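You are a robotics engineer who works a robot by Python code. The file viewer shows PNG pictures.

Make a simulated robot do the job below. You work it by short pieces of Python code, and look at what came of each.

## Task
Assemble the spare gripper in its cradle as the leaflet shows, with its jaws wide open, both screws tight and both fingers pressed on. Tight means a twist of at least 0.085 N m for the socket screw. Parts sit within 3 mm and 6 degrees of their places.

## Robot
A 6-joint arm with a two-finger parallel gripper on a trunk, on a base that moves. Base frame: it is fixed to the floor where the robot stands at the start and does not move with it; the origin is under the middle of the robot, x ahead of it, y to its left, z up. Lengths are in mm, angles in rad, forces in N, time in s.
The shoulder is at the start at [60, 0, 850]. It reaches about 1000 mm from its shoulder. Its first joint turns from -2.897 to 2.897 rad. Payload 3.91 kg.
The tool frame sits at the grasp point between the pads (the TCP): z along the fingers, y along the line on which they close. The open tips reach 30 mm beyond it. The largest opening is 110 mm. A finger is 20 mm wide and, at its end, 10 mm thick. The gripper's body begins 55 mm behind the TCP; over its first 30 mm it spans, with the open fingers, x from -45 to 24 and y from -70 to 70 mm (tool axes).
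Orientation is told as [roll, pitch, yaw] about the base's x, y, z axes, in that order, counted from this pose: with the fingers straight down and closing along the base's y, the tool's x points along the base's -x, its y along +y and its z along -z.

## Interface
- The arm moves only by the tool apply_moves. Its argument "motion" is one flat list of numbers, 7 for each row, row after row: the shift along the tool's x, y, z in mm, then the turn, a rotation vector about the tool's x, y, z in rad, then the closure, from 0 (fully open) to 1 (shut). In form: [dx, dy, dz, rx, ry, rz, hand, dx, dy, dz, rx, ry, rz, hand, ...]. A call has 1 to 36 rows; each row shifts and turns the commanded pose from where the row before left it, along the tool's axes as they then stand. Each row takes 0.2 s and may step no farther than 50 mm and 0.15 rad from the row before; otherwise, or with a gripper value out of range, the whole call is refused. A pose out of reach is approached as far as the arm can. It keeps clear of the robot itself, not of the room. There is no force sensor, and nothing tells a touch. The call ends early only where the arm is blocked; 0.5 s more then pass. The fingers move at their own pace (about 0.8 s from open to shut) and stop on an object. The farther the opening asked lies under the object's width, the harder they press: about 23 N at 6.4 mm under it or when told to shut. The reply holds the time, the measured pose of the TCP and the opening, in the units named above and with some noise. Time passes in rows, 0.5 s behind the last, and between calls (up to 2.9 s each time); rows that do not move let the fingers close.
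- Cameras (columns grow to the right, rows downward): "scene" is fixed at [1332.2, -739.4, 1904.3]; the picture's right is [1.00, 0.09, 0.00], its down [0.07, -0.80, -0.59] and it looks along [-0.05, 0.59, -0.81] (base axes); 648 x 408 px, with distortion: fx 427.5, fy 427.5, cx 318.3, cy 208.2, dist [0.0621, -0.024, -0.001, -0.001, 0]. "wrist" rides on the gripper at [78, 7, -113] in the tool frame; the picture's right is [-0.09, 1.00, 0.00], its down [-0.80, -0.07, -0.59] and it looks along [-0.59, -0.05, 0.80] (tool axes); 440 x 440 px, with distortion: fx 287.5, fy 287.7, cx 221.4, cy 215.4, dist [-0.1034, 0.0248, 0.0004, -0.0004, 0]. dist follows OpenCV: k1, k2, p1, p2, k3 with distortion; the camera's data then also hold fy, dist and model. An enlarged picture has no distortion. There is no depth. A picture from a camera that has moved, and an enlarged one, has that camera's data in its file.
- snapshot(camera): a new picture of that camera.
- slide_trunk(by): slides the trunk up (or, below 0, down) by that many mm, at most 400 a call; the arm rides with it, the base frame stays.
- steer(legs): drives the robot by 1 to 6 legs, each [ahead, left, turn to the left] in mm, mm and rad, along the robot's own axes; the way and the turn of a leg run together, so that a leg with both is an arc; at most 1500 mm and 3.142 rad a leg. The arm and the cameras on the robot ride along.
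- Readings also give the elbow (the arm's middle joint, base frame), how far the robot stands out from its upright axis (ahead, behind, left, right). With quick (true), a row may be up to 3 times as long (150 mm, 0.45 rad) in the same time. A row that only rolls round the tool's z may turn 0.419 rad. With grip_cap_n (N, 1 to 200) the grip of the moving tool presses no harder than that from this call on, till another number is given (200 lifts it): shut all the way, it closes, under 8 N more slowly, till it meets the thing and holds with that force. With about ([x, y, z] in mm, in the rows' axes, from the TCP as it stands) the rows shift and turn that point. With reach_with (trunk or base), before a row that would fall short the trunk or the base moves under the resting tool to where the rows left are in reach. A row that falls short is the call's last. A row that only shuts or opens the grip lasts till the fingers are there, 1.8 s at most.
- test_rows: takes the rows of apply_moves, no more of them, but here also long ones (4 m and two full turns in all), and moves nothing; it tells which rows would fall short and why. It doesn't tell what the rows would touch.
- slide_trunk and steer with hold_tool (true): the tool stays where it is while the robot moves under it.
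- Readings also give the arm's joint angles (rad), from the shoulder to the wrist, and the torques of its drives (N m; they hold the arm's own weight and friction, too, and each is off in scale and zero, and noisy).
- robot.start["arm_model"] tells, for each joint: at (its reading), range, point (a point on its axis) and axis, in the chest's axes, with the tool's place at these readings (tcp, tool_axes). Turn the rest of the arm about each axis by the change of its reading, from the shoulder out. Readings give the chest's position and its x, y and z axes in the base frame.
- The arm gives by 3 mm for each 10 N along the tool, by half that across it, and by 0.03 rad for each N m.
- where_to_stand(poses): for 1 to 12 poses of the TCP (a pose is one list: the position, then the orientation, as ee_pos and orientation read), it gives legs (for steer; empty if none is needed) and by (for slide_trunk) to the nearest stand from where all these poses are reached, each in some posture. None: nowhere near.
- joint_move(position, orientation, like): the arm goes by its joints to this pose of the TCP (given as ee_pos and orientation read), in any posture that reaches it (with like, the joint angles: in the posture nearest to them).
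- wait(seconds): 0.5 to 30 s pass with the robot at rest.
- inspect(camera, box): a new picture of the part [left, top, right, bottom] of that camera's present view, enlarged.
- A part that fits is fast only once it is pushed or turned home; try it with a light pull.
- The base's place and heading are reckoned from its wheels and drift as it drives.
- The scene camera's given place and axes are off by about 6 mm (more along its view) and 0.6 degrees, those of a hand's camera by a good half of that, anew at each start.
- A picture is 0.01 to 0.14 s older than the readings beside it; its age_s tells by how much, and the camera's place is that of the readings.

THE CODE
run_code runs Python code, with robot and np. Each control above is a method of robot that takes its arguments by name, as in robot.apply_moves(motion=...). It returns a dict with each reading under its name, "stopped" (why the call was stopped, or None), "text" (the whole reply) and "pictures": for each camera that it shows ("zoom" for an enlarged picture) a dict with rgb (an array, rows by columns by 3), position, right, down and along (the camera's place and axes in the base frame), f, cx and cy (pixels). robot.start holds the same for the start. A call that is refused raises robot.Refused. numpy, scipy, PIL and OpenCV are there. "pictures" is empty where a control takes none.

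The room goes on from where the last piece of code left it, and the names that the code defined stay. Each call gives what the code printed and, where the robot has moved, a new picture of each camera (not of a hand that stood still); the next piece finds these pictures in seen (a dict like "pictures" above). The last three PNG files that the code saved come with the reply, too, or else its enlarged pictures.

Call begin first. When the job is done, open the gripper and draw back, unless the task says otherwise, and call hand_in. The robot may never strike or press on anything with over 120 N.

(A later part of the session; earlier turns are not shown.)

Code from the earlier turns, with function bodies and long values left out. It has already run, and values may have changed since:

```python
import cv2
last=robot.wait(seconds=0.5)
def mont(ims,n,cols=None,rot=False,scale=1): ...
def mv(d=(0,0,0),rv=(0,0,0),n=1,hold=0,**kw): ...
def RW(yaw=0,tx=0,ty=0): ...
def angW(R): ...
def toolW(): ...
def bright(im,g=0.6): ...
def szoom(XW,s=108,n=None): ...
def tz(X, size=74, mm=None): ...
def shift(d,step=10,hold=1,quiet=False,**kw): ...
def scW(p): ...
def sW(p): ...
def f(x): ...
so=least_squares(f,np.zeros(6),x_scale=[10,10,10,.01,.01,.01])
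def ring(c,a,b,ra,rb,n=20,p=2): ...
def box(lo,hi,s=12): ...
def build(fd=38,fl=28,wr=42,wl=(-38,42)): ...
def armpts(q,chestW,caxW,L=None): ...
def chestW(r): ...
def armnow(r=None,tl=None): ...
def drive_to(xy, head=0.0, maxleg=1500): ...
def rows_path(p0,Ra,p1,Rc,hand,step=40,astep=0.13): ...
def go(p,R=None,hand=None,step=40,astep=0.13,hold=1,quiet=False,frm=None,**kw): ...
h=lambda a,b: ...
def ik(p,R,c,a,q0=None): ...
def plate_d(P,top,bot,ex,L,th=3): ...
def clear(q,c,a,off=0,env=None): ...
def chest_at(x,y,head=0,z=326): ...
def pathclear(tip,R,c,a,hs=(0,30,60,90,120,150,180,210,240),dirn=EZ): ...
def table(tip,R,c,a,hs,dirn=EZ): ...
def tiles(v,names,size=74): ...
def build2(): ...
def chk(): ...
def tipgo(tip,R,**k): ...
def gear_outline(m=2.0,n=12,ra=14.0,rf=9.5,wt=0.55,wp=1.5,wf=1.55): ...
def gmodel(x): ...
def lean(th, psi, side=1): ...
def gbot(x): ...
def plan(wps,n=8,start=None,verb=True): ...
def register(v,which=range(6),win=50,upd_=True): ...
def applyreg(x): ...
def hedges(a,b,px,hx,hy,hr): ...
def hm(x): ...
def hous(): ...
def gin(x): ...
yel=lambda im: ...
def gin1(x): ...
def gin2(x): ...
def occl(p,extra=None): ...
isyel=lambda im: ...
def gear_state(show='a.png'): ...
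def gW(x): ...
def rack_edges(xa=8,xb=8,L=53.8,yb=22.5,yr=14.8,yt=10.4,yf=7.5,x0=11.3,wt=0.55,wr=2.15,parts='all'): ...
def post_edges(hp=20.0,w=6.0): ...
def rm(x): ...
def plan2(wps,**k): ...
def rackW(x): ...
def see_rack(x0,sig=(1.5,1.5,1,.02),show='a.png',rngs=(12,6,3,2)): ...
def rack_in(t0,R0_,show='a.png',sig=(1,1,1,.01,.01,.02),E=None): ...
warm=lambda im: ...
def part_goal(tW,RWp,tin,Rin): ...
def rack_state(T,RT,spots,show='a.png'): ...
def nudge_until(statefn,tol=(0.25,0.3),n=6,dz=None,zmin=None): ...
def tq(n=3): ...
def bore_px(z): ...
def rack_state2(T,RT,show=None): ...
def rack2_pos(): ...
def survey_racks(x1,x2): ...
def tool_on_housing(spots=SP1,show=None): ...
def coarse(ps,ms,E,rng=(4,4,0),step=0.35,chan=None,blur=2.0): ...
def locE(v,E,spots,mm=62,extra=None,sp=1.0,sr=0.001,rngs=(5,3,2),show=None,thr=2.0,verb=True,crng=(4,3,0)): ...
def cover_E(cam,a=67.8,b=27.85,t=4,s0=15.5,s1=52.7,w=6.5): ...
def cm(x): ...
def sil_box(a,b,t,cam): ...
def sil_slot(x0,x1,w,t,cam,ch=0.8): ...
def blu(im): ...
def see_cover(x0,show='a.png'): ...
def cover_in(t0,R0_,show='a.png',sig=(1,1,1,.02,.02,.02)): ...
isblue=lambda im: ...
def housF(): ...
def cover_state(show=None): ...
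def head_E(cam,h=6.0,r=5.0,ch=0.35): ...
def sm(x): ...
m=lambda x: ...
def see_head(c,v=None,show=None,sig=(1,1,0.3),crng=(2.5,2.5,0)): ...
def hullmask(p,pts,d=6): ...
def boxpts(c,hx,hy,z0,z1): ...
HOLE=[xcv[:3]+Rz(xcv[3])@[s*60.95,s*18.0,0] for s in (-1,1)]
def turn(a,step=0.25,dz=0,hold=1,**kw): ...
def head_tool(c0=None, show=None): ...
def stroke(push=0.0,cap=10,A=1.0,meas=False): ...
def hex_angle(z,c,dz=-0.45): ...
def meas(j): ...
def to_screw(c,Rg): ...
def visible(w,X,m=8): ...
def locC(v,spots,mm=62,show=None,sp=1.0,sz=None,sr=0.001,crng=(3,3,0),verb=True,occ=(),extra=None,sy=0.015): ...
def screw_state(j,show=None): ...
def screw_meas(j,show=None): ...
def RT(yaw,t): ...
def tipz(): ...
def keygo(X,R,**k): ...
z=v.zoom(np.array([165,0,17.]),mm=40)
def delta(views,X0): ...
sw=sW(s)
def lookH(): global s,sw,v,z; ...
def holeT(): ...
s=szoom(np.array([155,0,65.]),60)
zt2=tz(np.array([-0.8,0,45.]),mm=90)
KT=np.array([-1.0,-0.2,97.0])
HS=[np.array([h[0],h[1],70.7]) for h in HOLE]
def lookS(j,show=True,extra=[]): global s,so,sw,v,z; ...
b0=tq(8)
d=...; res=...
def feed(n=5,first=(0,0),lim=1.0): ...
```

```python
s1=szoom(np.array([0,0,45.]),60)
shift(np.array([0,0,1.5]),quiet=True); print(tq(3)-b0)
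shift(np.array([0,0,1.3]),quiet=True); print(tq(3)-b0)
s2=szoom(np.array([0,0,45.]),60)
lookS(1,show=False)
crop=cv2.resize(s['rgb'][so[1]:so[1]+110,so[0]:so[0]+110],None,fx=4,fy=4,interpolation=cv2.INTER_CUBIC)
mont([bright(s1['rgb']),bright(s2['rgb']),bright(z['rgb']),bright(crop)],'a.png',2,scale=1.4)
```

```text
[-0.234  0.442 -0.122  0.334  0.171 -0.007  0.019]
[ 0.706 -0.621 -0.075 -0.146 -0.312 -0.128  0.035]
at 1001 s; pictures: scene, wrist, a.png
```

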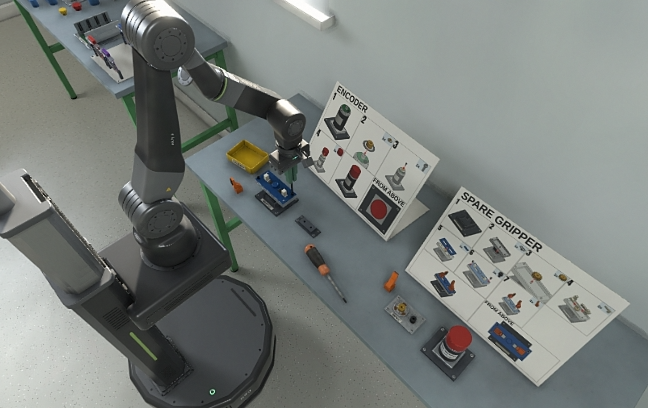

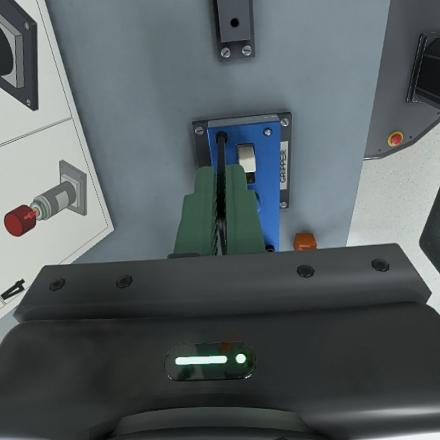

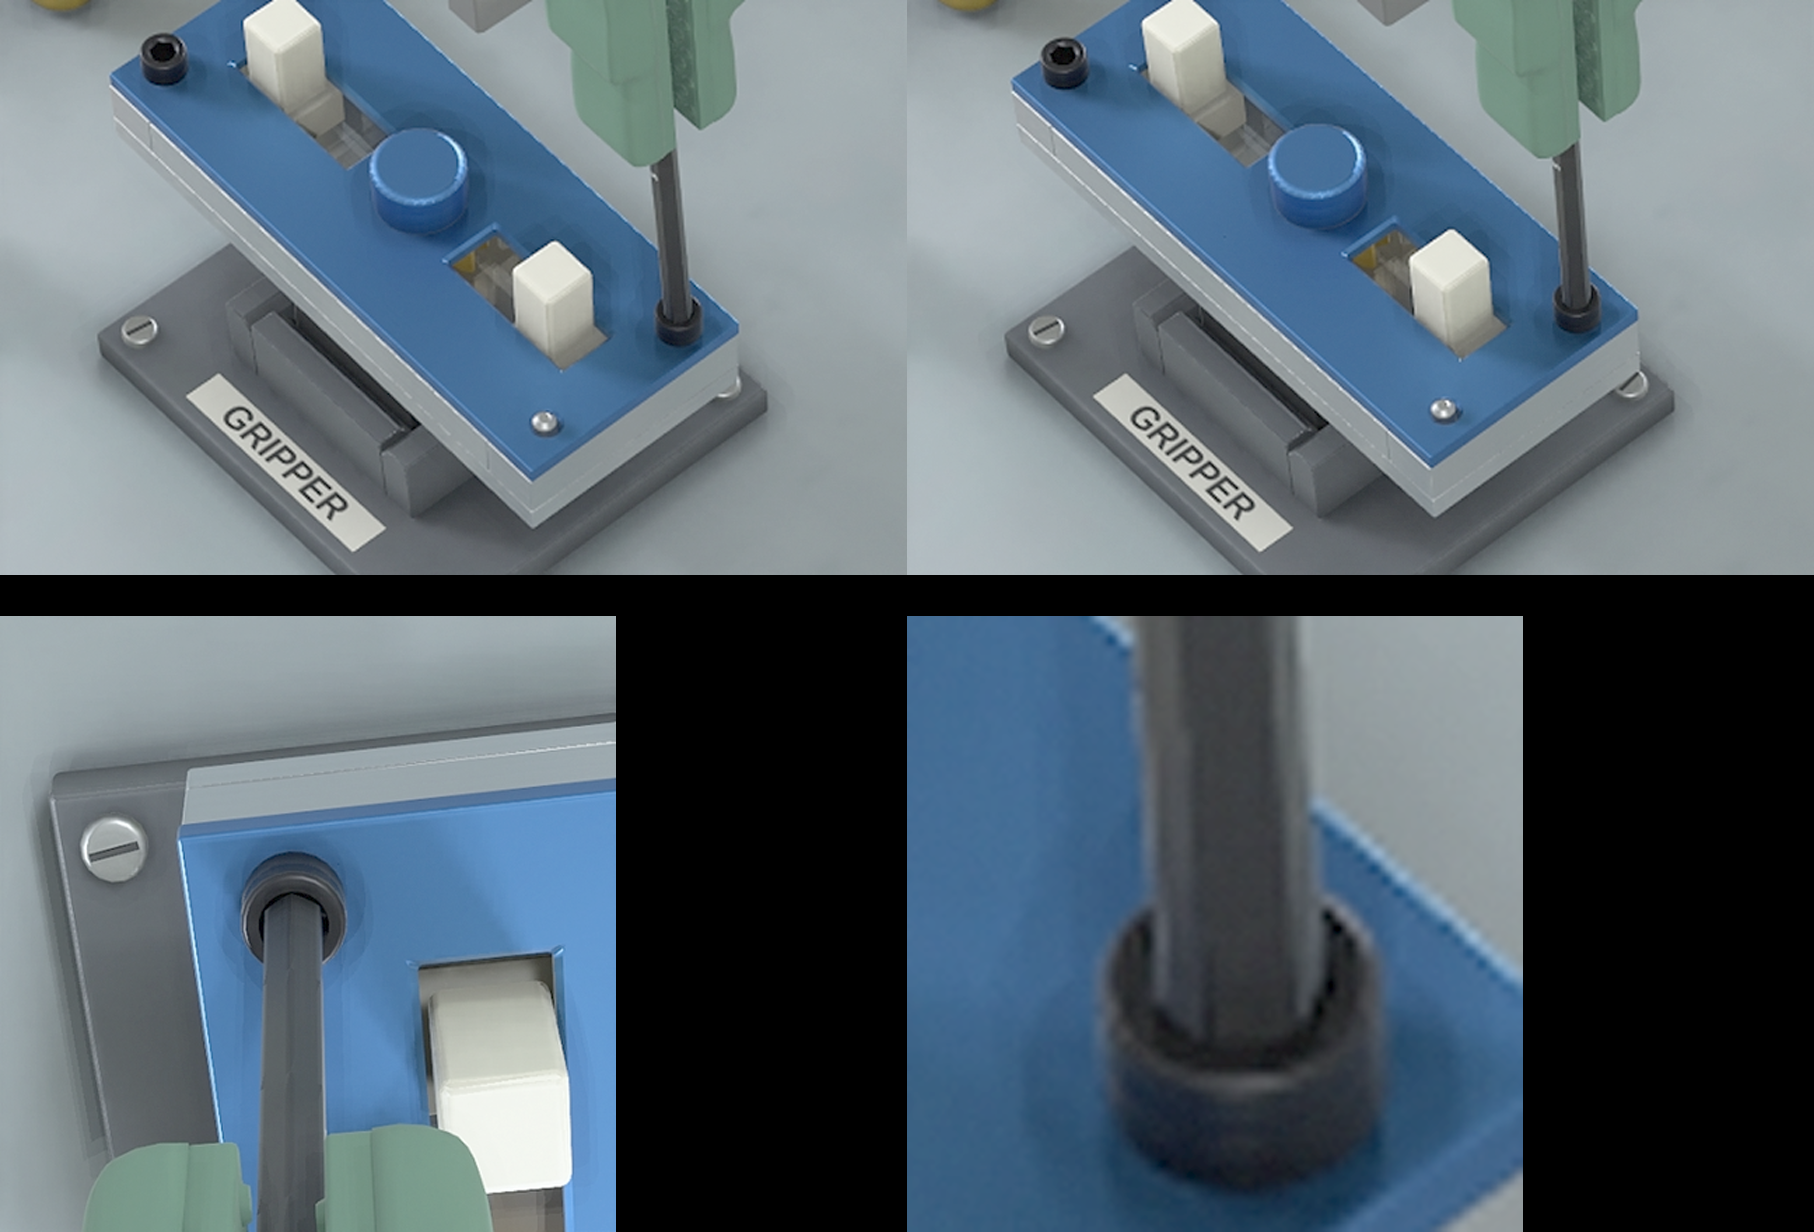

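```python
T6=b0[6]; print(T6)
q0=last['joint angles'][6]; LOG=[]
def tstep(a,n=4):
    turn(a,hold=1) if False else mv((0,0,0),(0,0,a),n=1,hold=1)
    t=tq(n); LOG.append((last['joint angles'][6]-q0,t[6]-T6,last['opening']))
    print('dq6 %.3f  T %.3f open %.1f'%LOG[-1],np.round(t-b0,2))
    return t[6]-T6
for i in range(6):
    T=tstep(0.05)
    if abs(T)>0.12: break
lookS(1)
```

```text
-0.18874999999999997
dq6 0.052  T 0.021 open 4.8 [ 0.2   0.23 -0.31  1.02  0.06  0.26  0.02]
dq6 0.101  T -0.011 open 4.8 [ 0.41  0.43 -0.12  0.9   0.11  0.33 -0.01]
dq6 0.145  T 0.039 open 4.8 [ 0.52  0.26 -0.29  0.22 -0.16  0.12  0.04]
dq6 0.208  T -0.011 open 4.8 [ 0.07  0.16 -0.32  0.26  0.01 -0.   -0.01]
dq6 0.265  T 0.024 open 4.8 [-0.61  0.27 -0.33  0.34  0.27  0.1   0.02]
dq6 0.309  T 0.009 open 4.8 [-0.02  0.24 -0.23 -0.08  0.06 -0.21  0.01]
at 1014 s; pictures: scene, wrist, a.png
```

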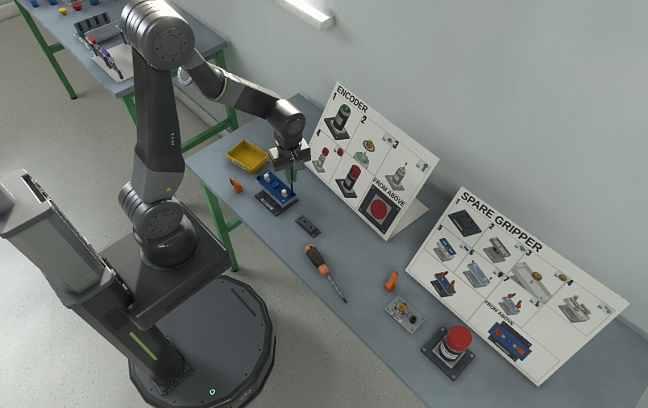

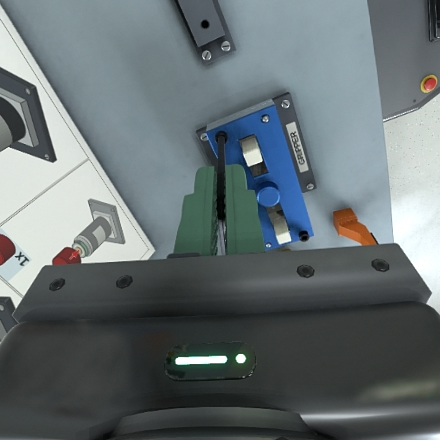

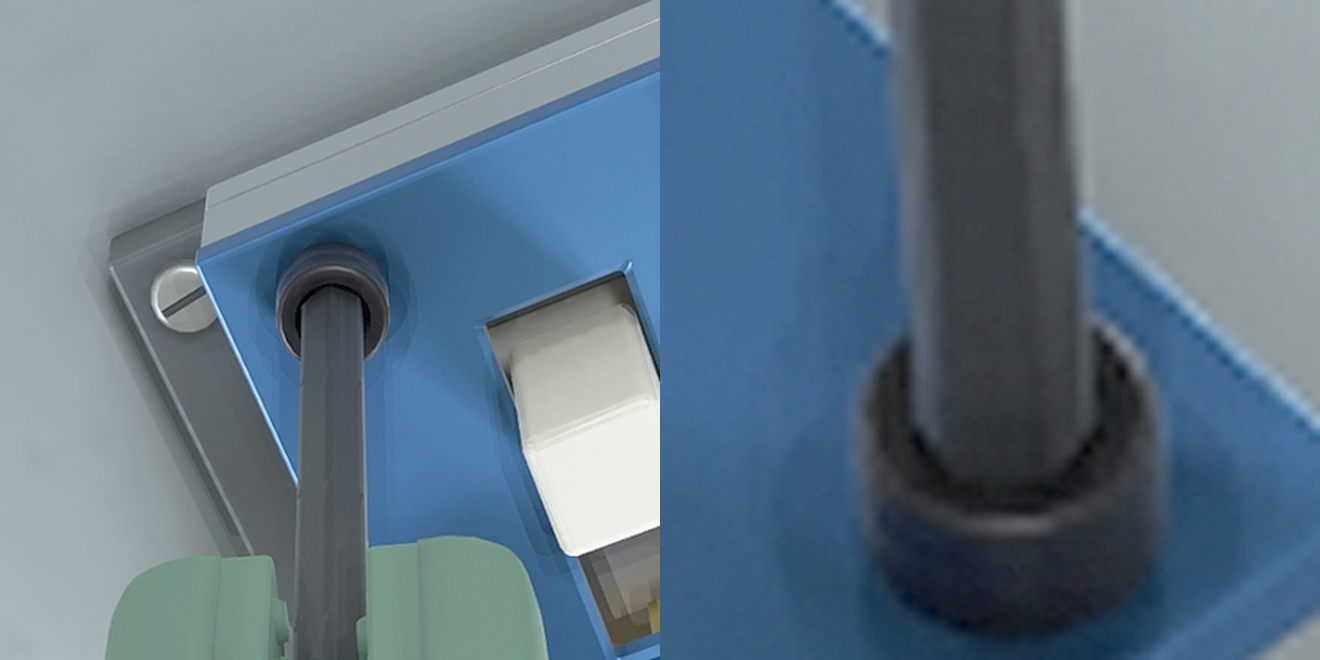

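```python
def tstep(a,n=3,rows=1):
    mv((0,0,0),(0,0,a),n=rows,hold=0)
    t0=np.array(last['joint torques'])
    t=tq(n); LOG.append((last['joint angles'][6]-q0,t0[6]-T6,t[6]-T6,last['opening']))
    print('dq6 %.3f  T0 %.3f T %.3f open %.1f'%LOG[-1],np.round(t-b0,2))
    return t[6]-T6
for i in range(7):
    T=tstep(0.1)
    if abs(T)>0.1 or last['opening']>5.4: break
lookS(1)
```

```text
dq6 0.412  T0 -0.011 T 0.012 open 4.8 [-0.51  0.49 -0.26  0.46  0.25  0.13  0.01]
dq6 0.513  T0 -0.051 T 0.002 open 4.8 [-0.46  0.58 -0.26  0.52  0.32  0.15  0.  ]
dq6 0.614  T0 0.099 T 0.065 open 4.8 [-0.7   0.41 -0.03  0.59  0.29  0.16  0.07]
dq6 0.709  T0 0.089 T 0.082 open 4.8 [-0.21  0.44  0.02  0.5   0.28  0.17  0.08]
dq6 0.819  T0 0.039 T 0.049 open 4.8 [-0.57  0.75 -0.12  0.45  0.26  0.06  0.05]
dq6 0.920  T0 0.159 T 0.089 open 4.8 [-0.78  0.52 -0.06  0.68  0.34  0.14  0.09]
dq6 1.019  T0 0.009 T 0.055 open 4.8 [-0.34  0.59 -0.26  0.32  0.35  0.1   0.06]
at 1025 s; pictures: scene, wrist, a.png
```

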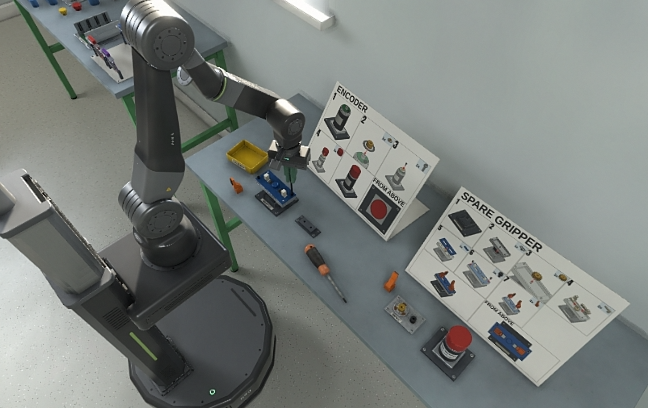

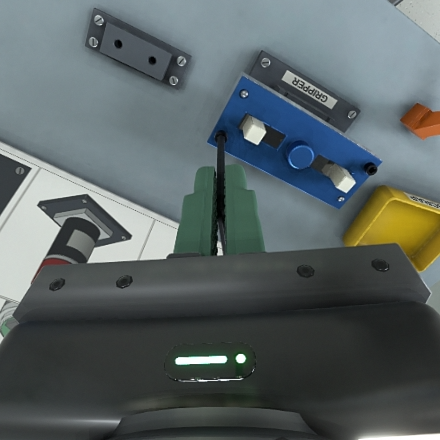

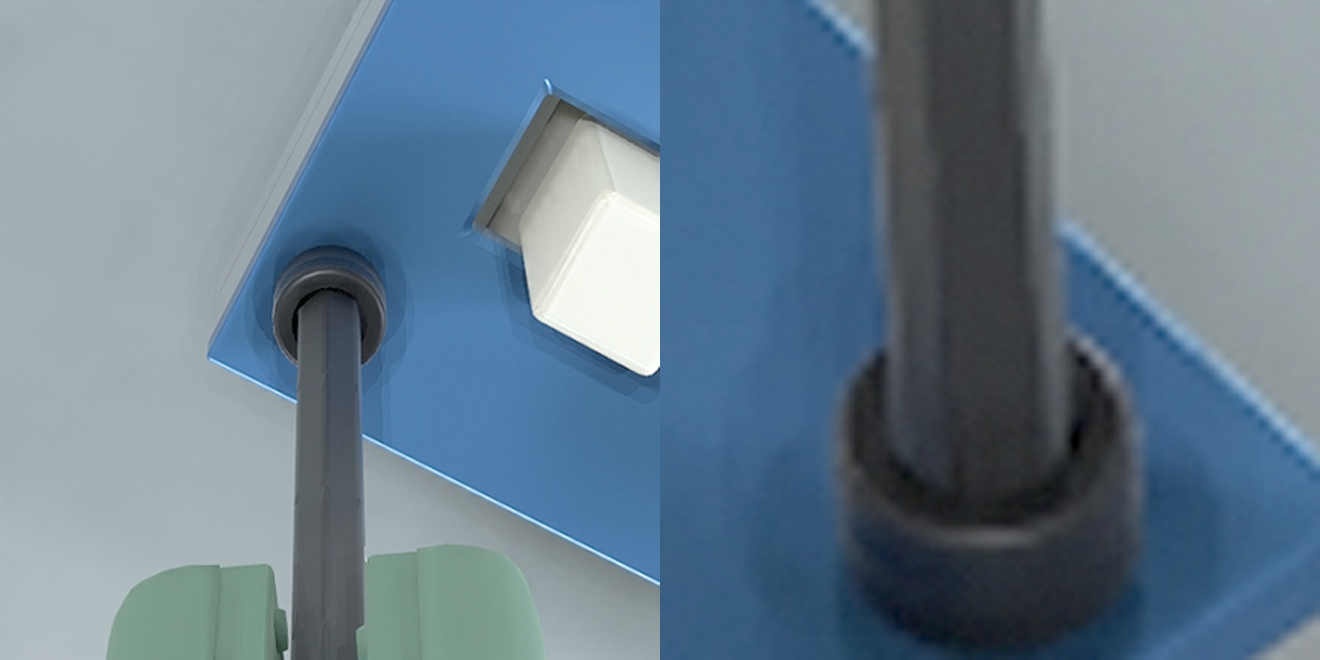

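```python
t=tq(10); print(t-b0)
zt2b=tz(np.array([-0.8,0,45.]),mm=90); zt3=tz(np.array([-8,0,5.]),mm=40)
mont([bright(zt2['rgb']),bright(zt2b['rgb']),bright(zt3['rgb'])],'a.png',3,scale=1.4)
```

```text
[-0.395  0.304 -0.22   0.184  0.296  0.034  0.03 ]
at 1029 s; pictures: scene, wrist, a.png
```

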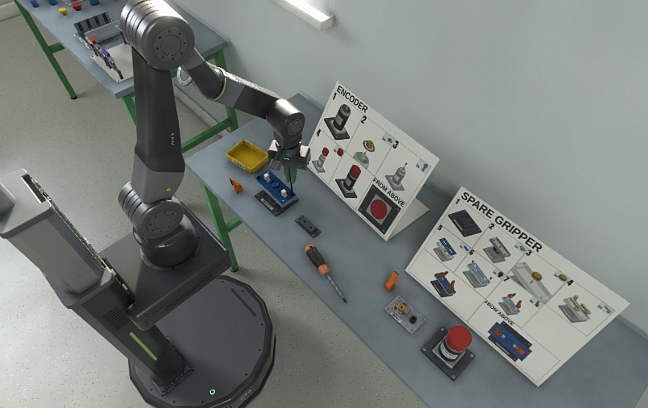

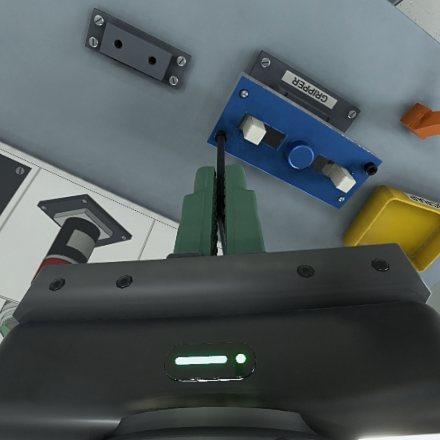

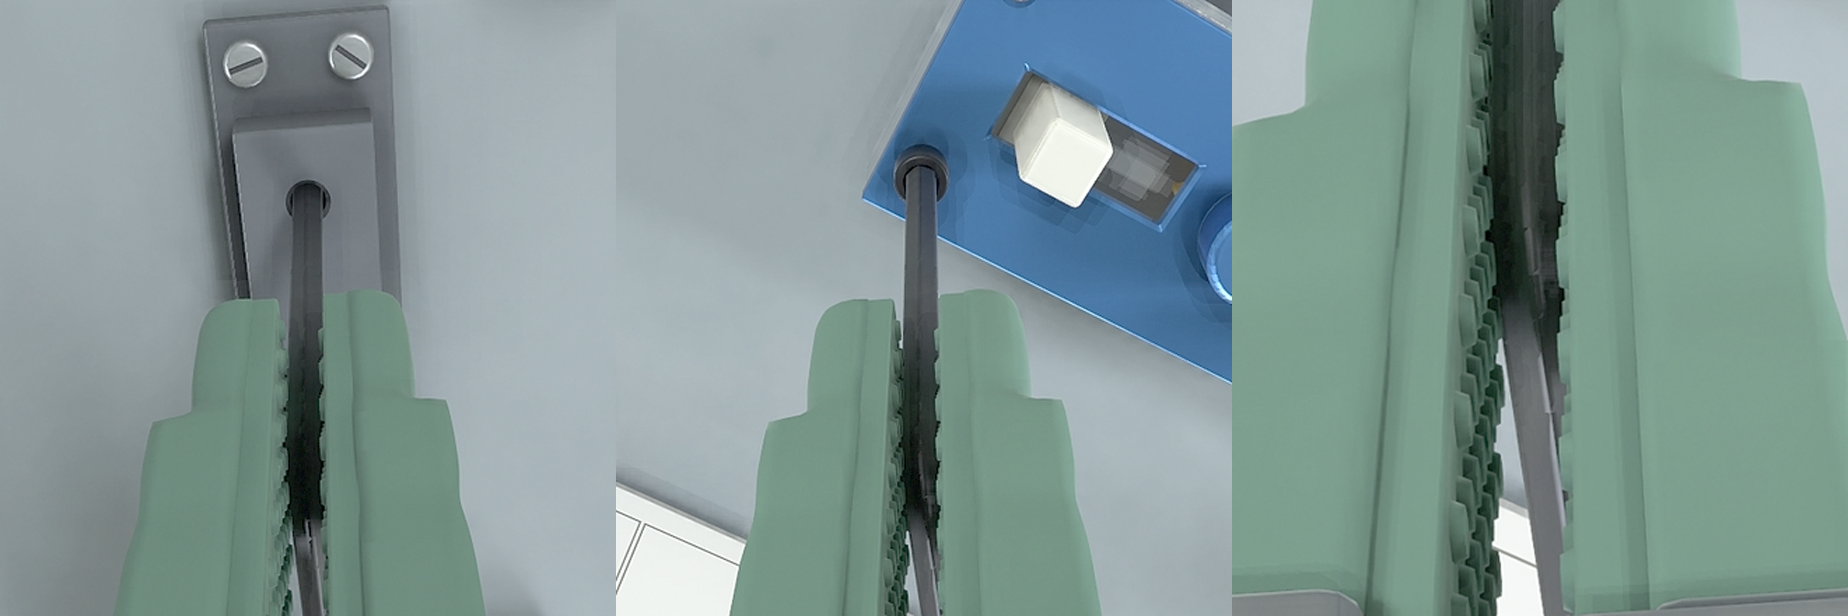

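```python
for i in range(8):
    T=tstep(0.12)
    if abs(T)>0.15 or last['opening']>5.6: break
zt3=tz(np.array([-8,0,5.]),mm=40)
lookS(1,extra=[bright(zt3['rgb'])])
```

```text
dq6 1.131  T0 0.139 T 0.139 open 4.8 [-0.52  0.31 -0.08  0.53  0.26  0.11  0.14]
dq6 1.253  T0 0.129 T 0.055 open 4.8 [-0.6   0.47 -0.28  0.41  0.45  0.07  0.06]
dq6 1.379  T0 0.119 T 0.139 open 4.8 [-0.74  0.5  -0.11  0.57  0.45  0.15  0.14]
dq6 1.491  T0 0.239 T 0.135 open 4.8 [-0.46  0.41 -0.21  0.61  0.59  0.16  0.14]
dq6 1.613  T0 0.209 T 0.185 open 4.8 [-0.59  0.6  -0.12  0.58  0.46  0.16  0.19]
at 1037 s; pictures: scene, wrist, a.png
```

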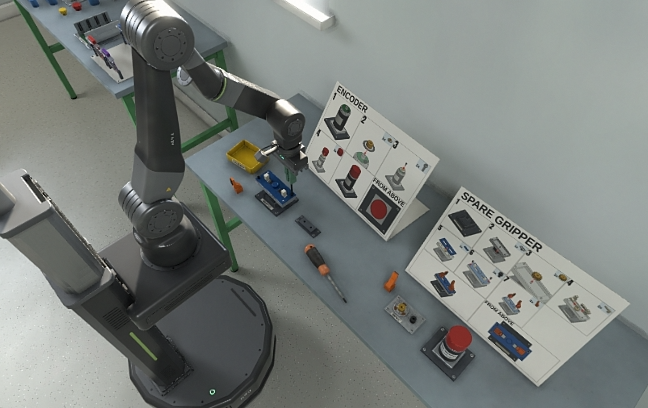

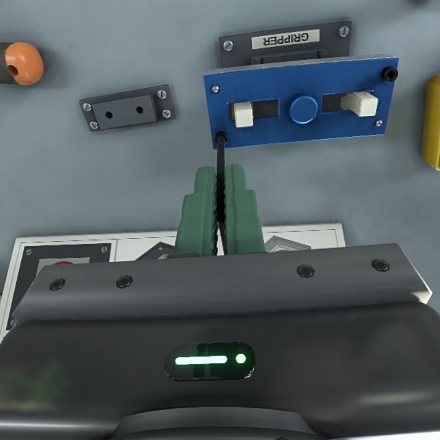

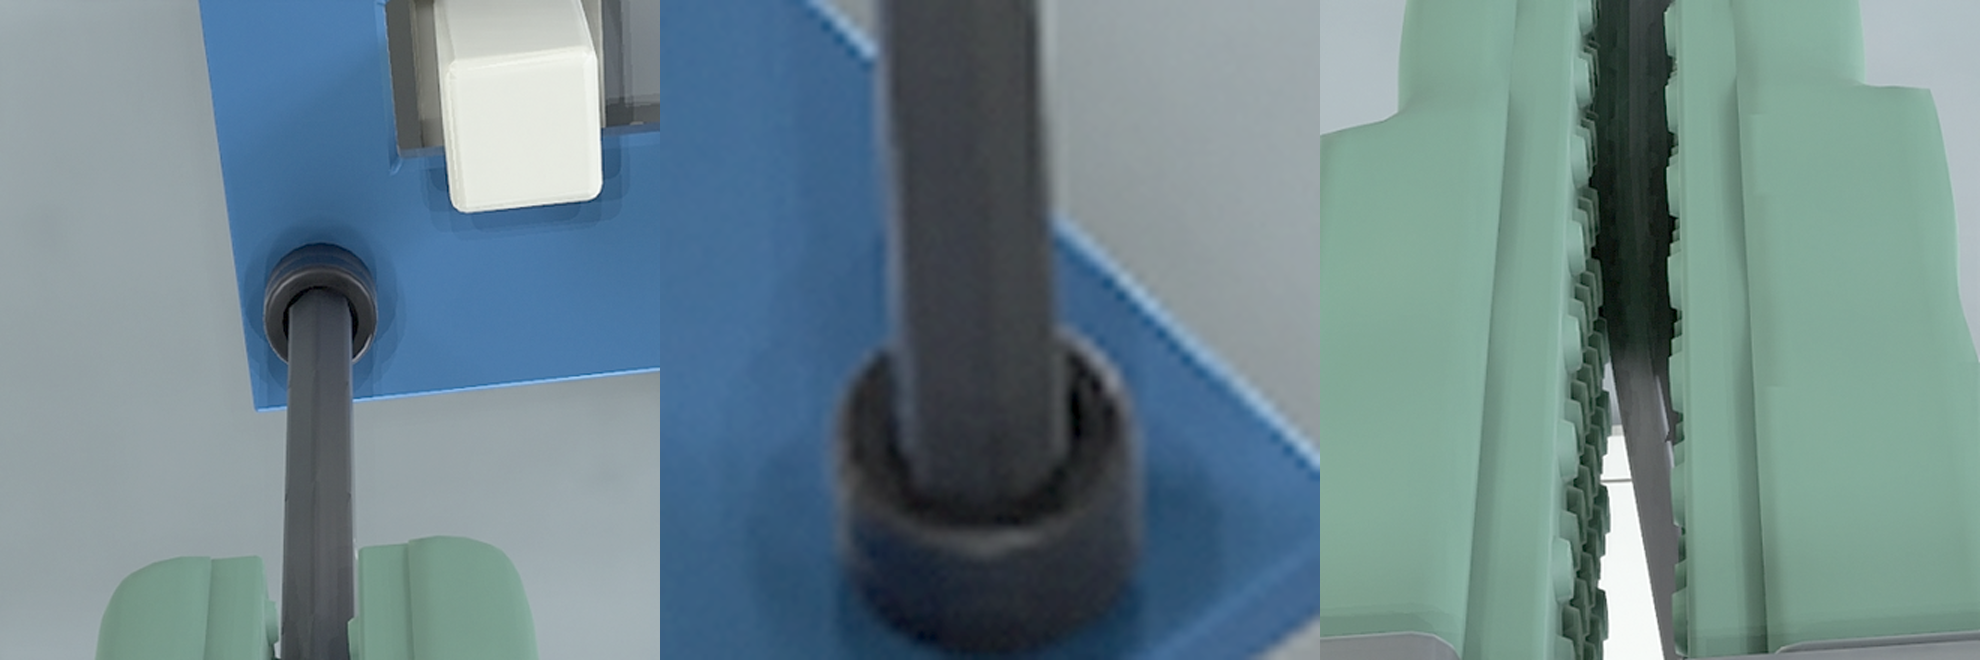

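```python
tstep(0.06,n=6)
for i in range(3):
    T=tstep(-0.08,n=3)
    if T<0.02: break
zt3=tz(np.array([-8,0,5.]),mm=40)
lookS(1,extra=[bright(zt3['rgb'])])
```

```text
dq6 1.681  T0 0.259 T 0.117 open 4.8 [-0.59  0.31 -0.15  0.4   0.42  0.02  0.12]
dq6 1.594  T0 0.059 T 0.049 open 4.8 [-0.37  0.24 -0.15 -0.24  0.13 -0.23  0.05]
dq6 1.522  T0 0.039 T 0.032 open 4.8 [-0.79  0.1  -0.38  0.12  0.36 -0.05  0.03]
dq6 1.437  T0 0.059 T 0.029 open 4.8 [-0.28  0.05 -0.34 -0.22  0.12 -0.23  0.03]
at 1045 s; pictures: scene, wrist, a.png
```

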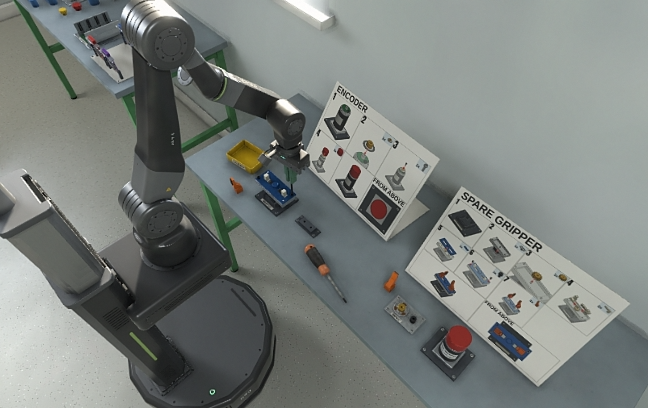

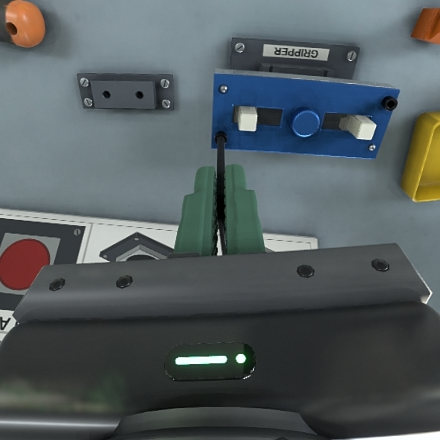

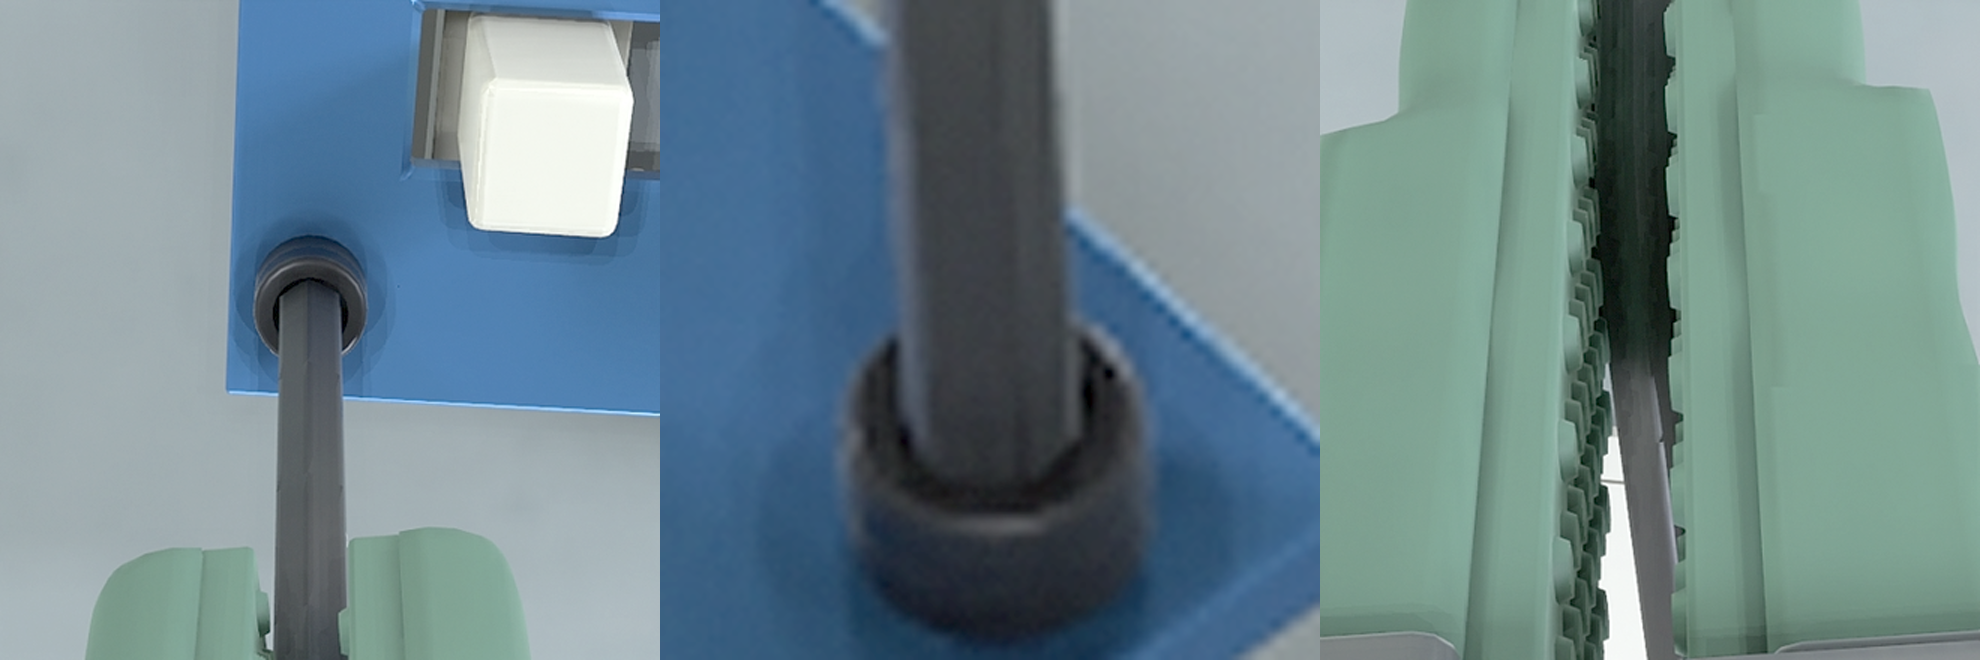

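```python
shift(np.array([0,0,2.]),quiet=True); print(tq(2)-b0)
shift(np.array([0,0,3.]),quiet=True); print(tq(2)-b0)
shift(np.array([0,0,12.]),step=6,quiet=True); print(tq(4)-b0)
print(angW(toolW()[1]))
zt3=tz(np.array([-8,0,5.]),mm=40)
lookS(1,extra=[bright(zt3['rgb'])])
```

```text
[-0.204 -0.601 -0.35  -0.428  0.218  0.062 -0.051]
[ 0.246  0.059 -0.18  -0.063  0.073  0.073 -0.026]
[-0.131  0.101 -0.025 -0.308  0.008  0.098  0.024]
[ 0.13  -0.001 -0.001]
at 1049 s; pictures: scene, wrist, a.png
```

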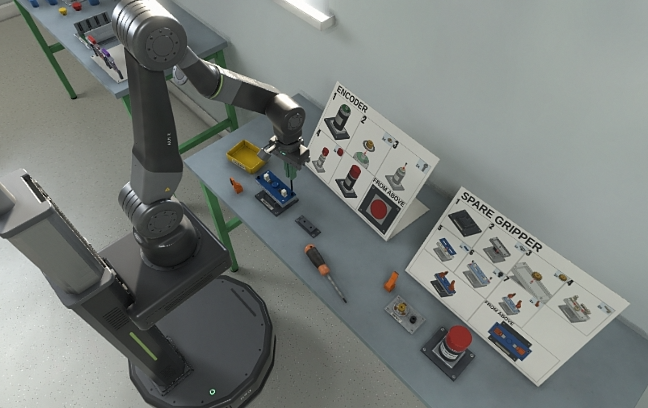

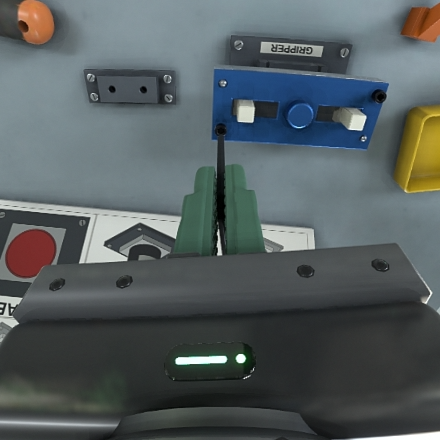

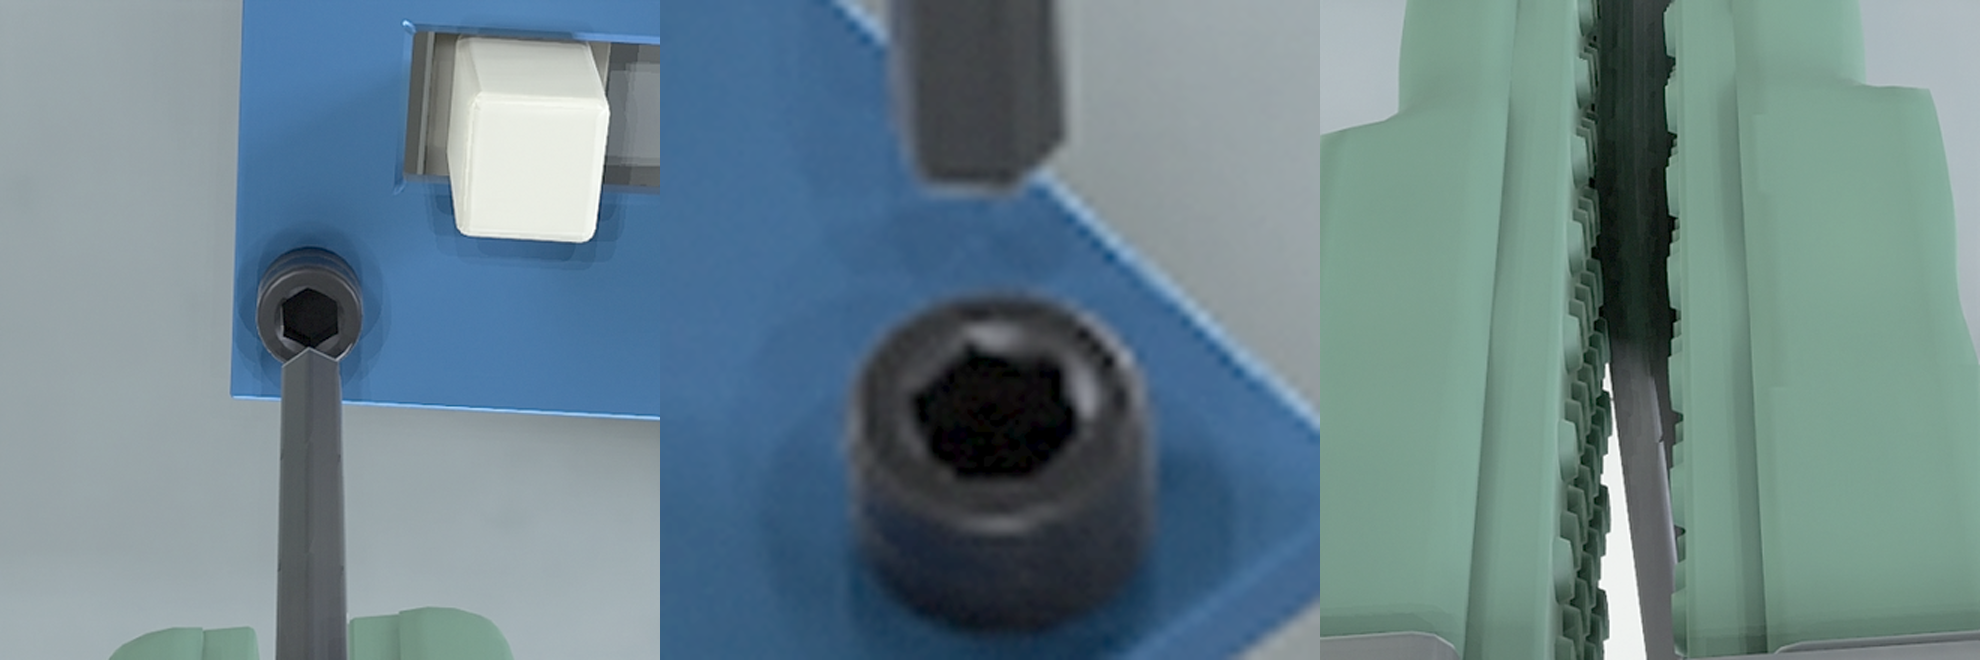

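```python
shift(np.array([0,0,25.]),step=15,quiet=True)
Y0=np.deg2rad(71.6)
keygo([HOLE[0][0],HOLE[0][1],108],RW(Y0),quiet=True)
keygo([HOLE[0][0],HOLE[0][1],86],RW(Y0),step=12,quiet=True)
shift(np.array([0,0,-8.]),step=4)
lookS(0)
```

```text
t 1054.1 W [-59.67 -20.34 175.58] yaw,tilt [ 1.25   0.002 -0.003] open 4.8 q [-0.276, 0.356, 0.0, 1.993, -0.005, 0.792, -0.965]
    ee [-60.2 -17.8 177.1] tq [-0.26, -11.49, 0.2, -6.05, -0.64, -0.05, -0.14]
at 1054 s; pictures: scene, wrist, a.png
```

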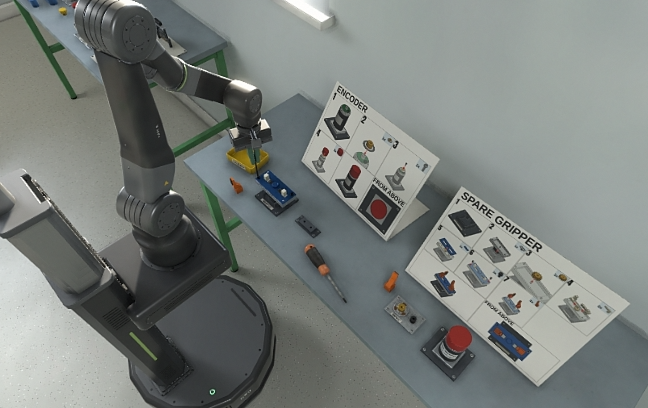

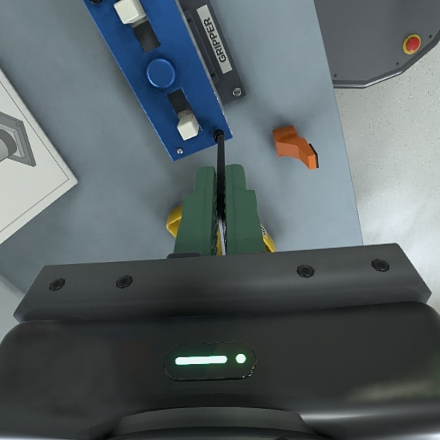

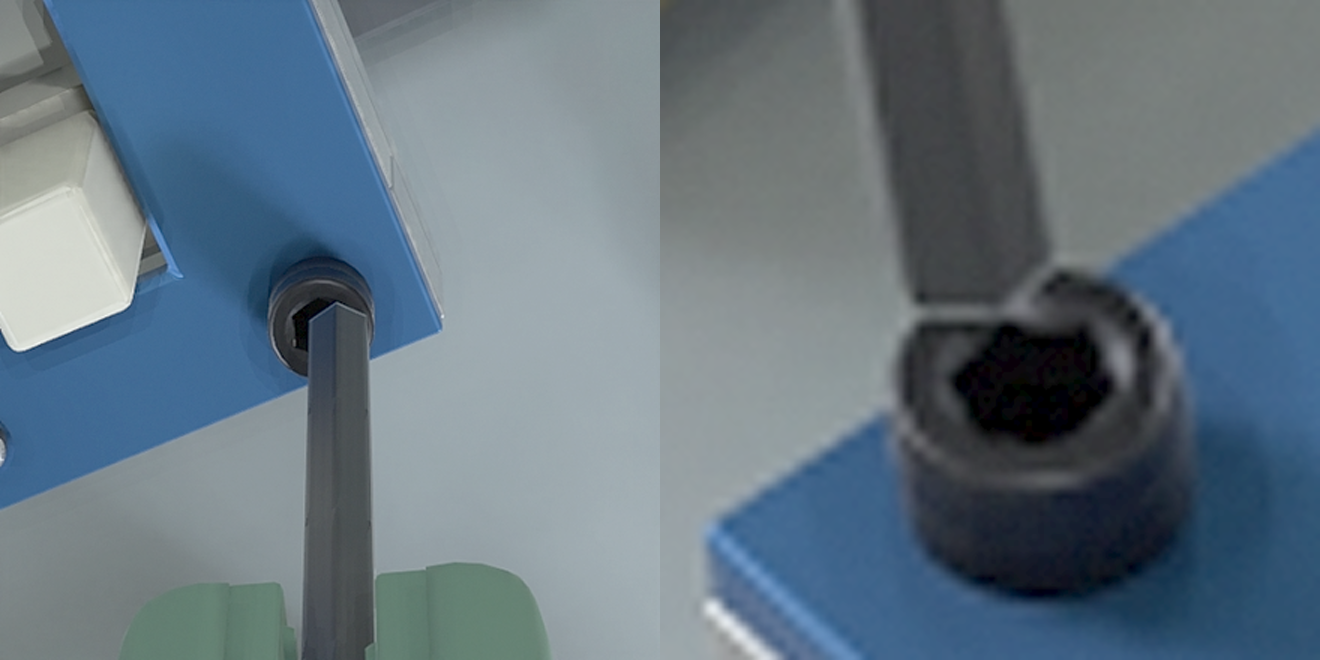

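```python
d,res=delta([(z,np.array([321,327])/1.5,np.array([338,335])/1.5),(sw,np.array([1035-660,380])/6,np.array([968-660,255])/6)],HS[0]+[0,0,3]); print(d,res)
shift(np.array([-d[0],-d[1],-(d[2]-2.8)]),step=4)
b0=tq(10); print(b0)
lookS(0)
```

```text
[ 2.388 -2.963 10.692] [ 0.14   0.031  0.138 -0.008]
t 1055.2 W [-61.28 -17.55 167.37] yaw,tilt [ 1.25   0.002 -0.004] open 4.8 q [-0.279, 0.382, 0.0, 1.993, -0.005, 0.766, -0.962]
    ee [-61.4 -15.  169.6] tq [-0.19, -12.0, 0.3, -5.8, -0.6, 0.05, -0.18]
[ -0.389 -11.699   0.265  -5.785  -0.621   0.014  -0.184]
at 1060 s; pictures: scene, wrist, a.png
```

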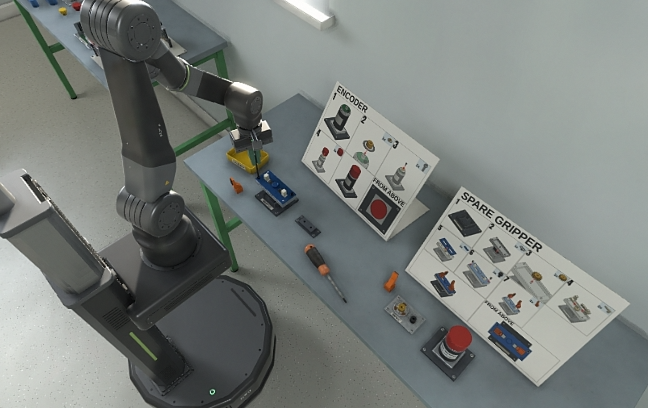

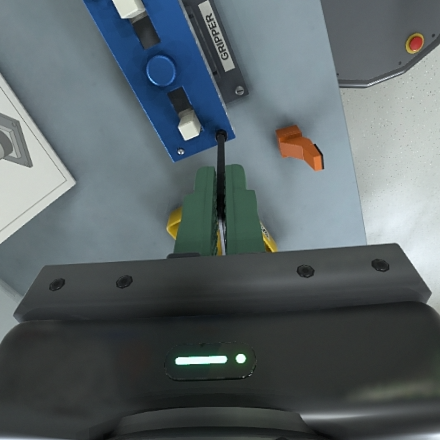

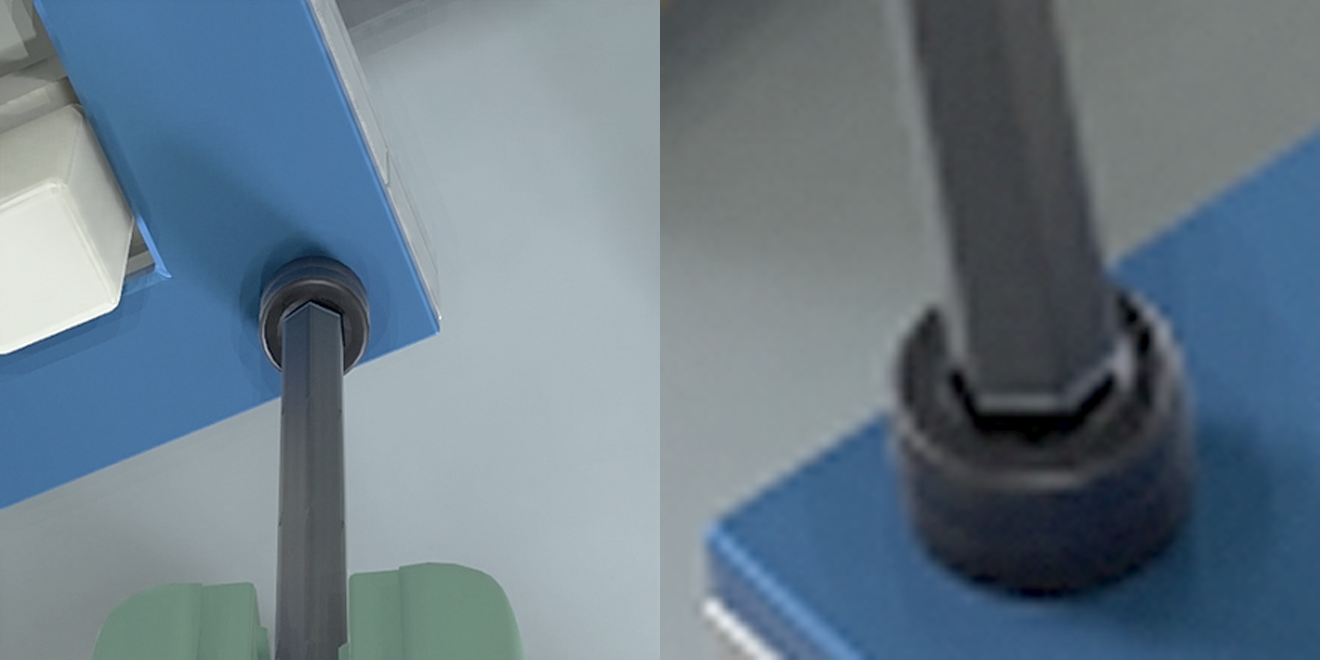

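```python
d,res=delta([(z,np.array([314,328])/1.5,np.array([314,335])/1.5),(sw,np.array([1035-660,380])/6,np.array([1030-660,347])/6)],HS[0]+[0,0,2]); print(d,res)
feed(3,(-d[0],-d[1]),lim=0.7)
lookS(0)
```

```text
[0.023 0.002 1.682] [-0.009 -0.002 -0.009  0.   ]
0 [-61.1 -17.3  70.4] [ 0.09 -0.04  0.1   0.08 -0.02 -0.02 -0.02]
1 [-61.  -16.4  66.8] [ 0.6   0.5   0.14  0.86 -0.02  0.22 -0.01]
2 [-61.5 -16.8  63.8] [ 0.43  0.24  0.16  0.48 -0.13  0.21 -0.04]
at 1065 s; pictures: scene, wrist, a.png
```

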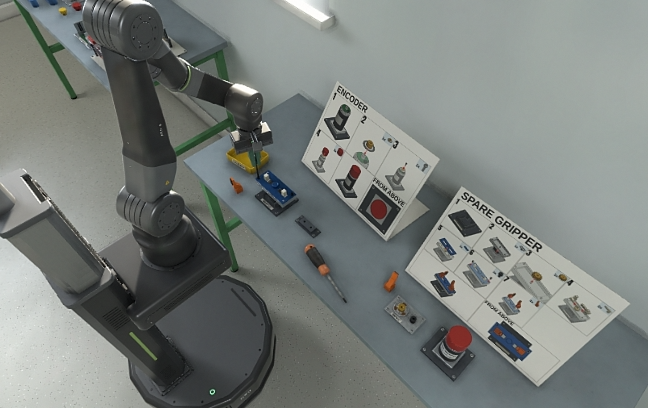

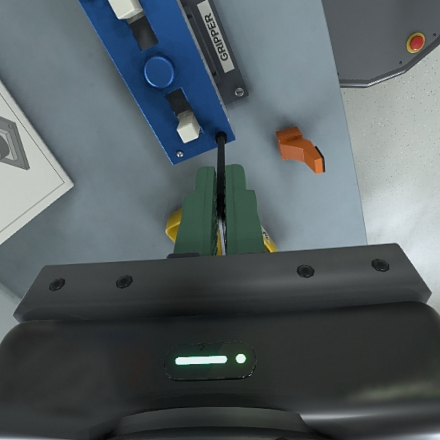

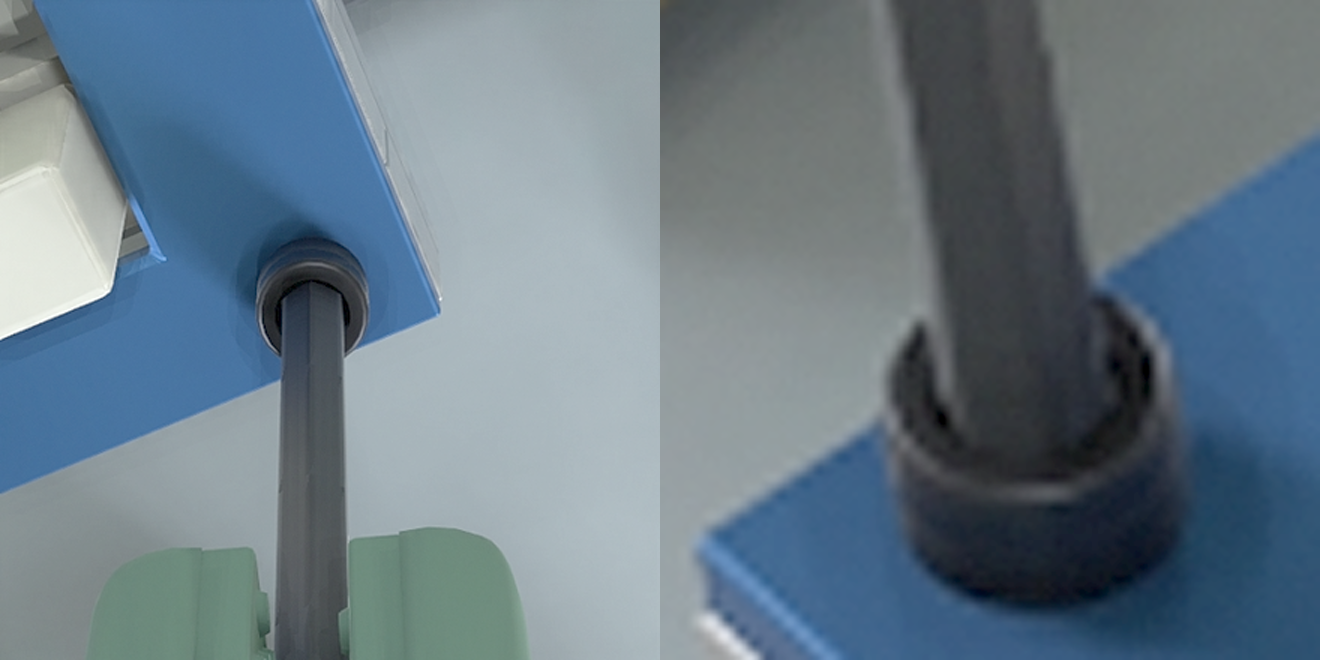

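```python
T6=b0[6]; q0=last['joint angles'][6]; LOG1=LOG; LOG=[]
for i in range(10):
    T=tstep(0.12)
    if abs(T)>0.16 or last['opening']>5.6: break
zt3=tz(np.array([-8,0,5.]),mm=40)
lookS(0,extra=[bright(zt3['rgb'])])
```

```text
dq6 0.122  T0 0.044 T 0.014 open 4.8 [ 0.93  0.27  0.05  0.46 -0.15  0.09  0.01]
dq6 0.234  T0 0.114 T 0.044 open 4.8 [ 0.57  0.28  0.16  0.93 -0.02  0.21  0.04]
dq6 0.353  T0 -0.006 T -0.013 open 4.8 [ 0.6   0.34 -0.01  0.96 -0.01  0.2  -0.01]
dq6 0.466  T0 0.054 T 0.044 open 4.8 [0.68 0.68 0.11 0.83 0.07 0.3  0.04]
dq6 0.600  T0 0.094 T 0.084 open 4.8 [ 0.43  0.79 -0.01  1.18  0.08  0.24  0.08]
dq6 0.712  T0 0.104 T 0.074 open 4.8 [ 0.71  0.34 -0.11  0.91  0.04  0.24  0.07]
dq6 0.841  T0 0.074 T 0.064 open 4.8 [0.4  0.43 0.1  0.65 0.05 0.16 0.06]
dq6 0.962  T0 0.134 T 0.104 open 4.8 [0.62 0.75 0.06 0.99 0.06 0.25 0.1 ]
dq6 1.079  T0 0.144 T 0.121 open 4.8 [0.1  0.47 0.1  0.8  0.14 0.17 0.12]
dq6 1.204  T0 0.154 T 0.104 open 4.8 [0.02 0.61 0.03 1.3  0.29 0.46 0.1 ]
at 1081 s; pictures: scene, wrist, a.png
```

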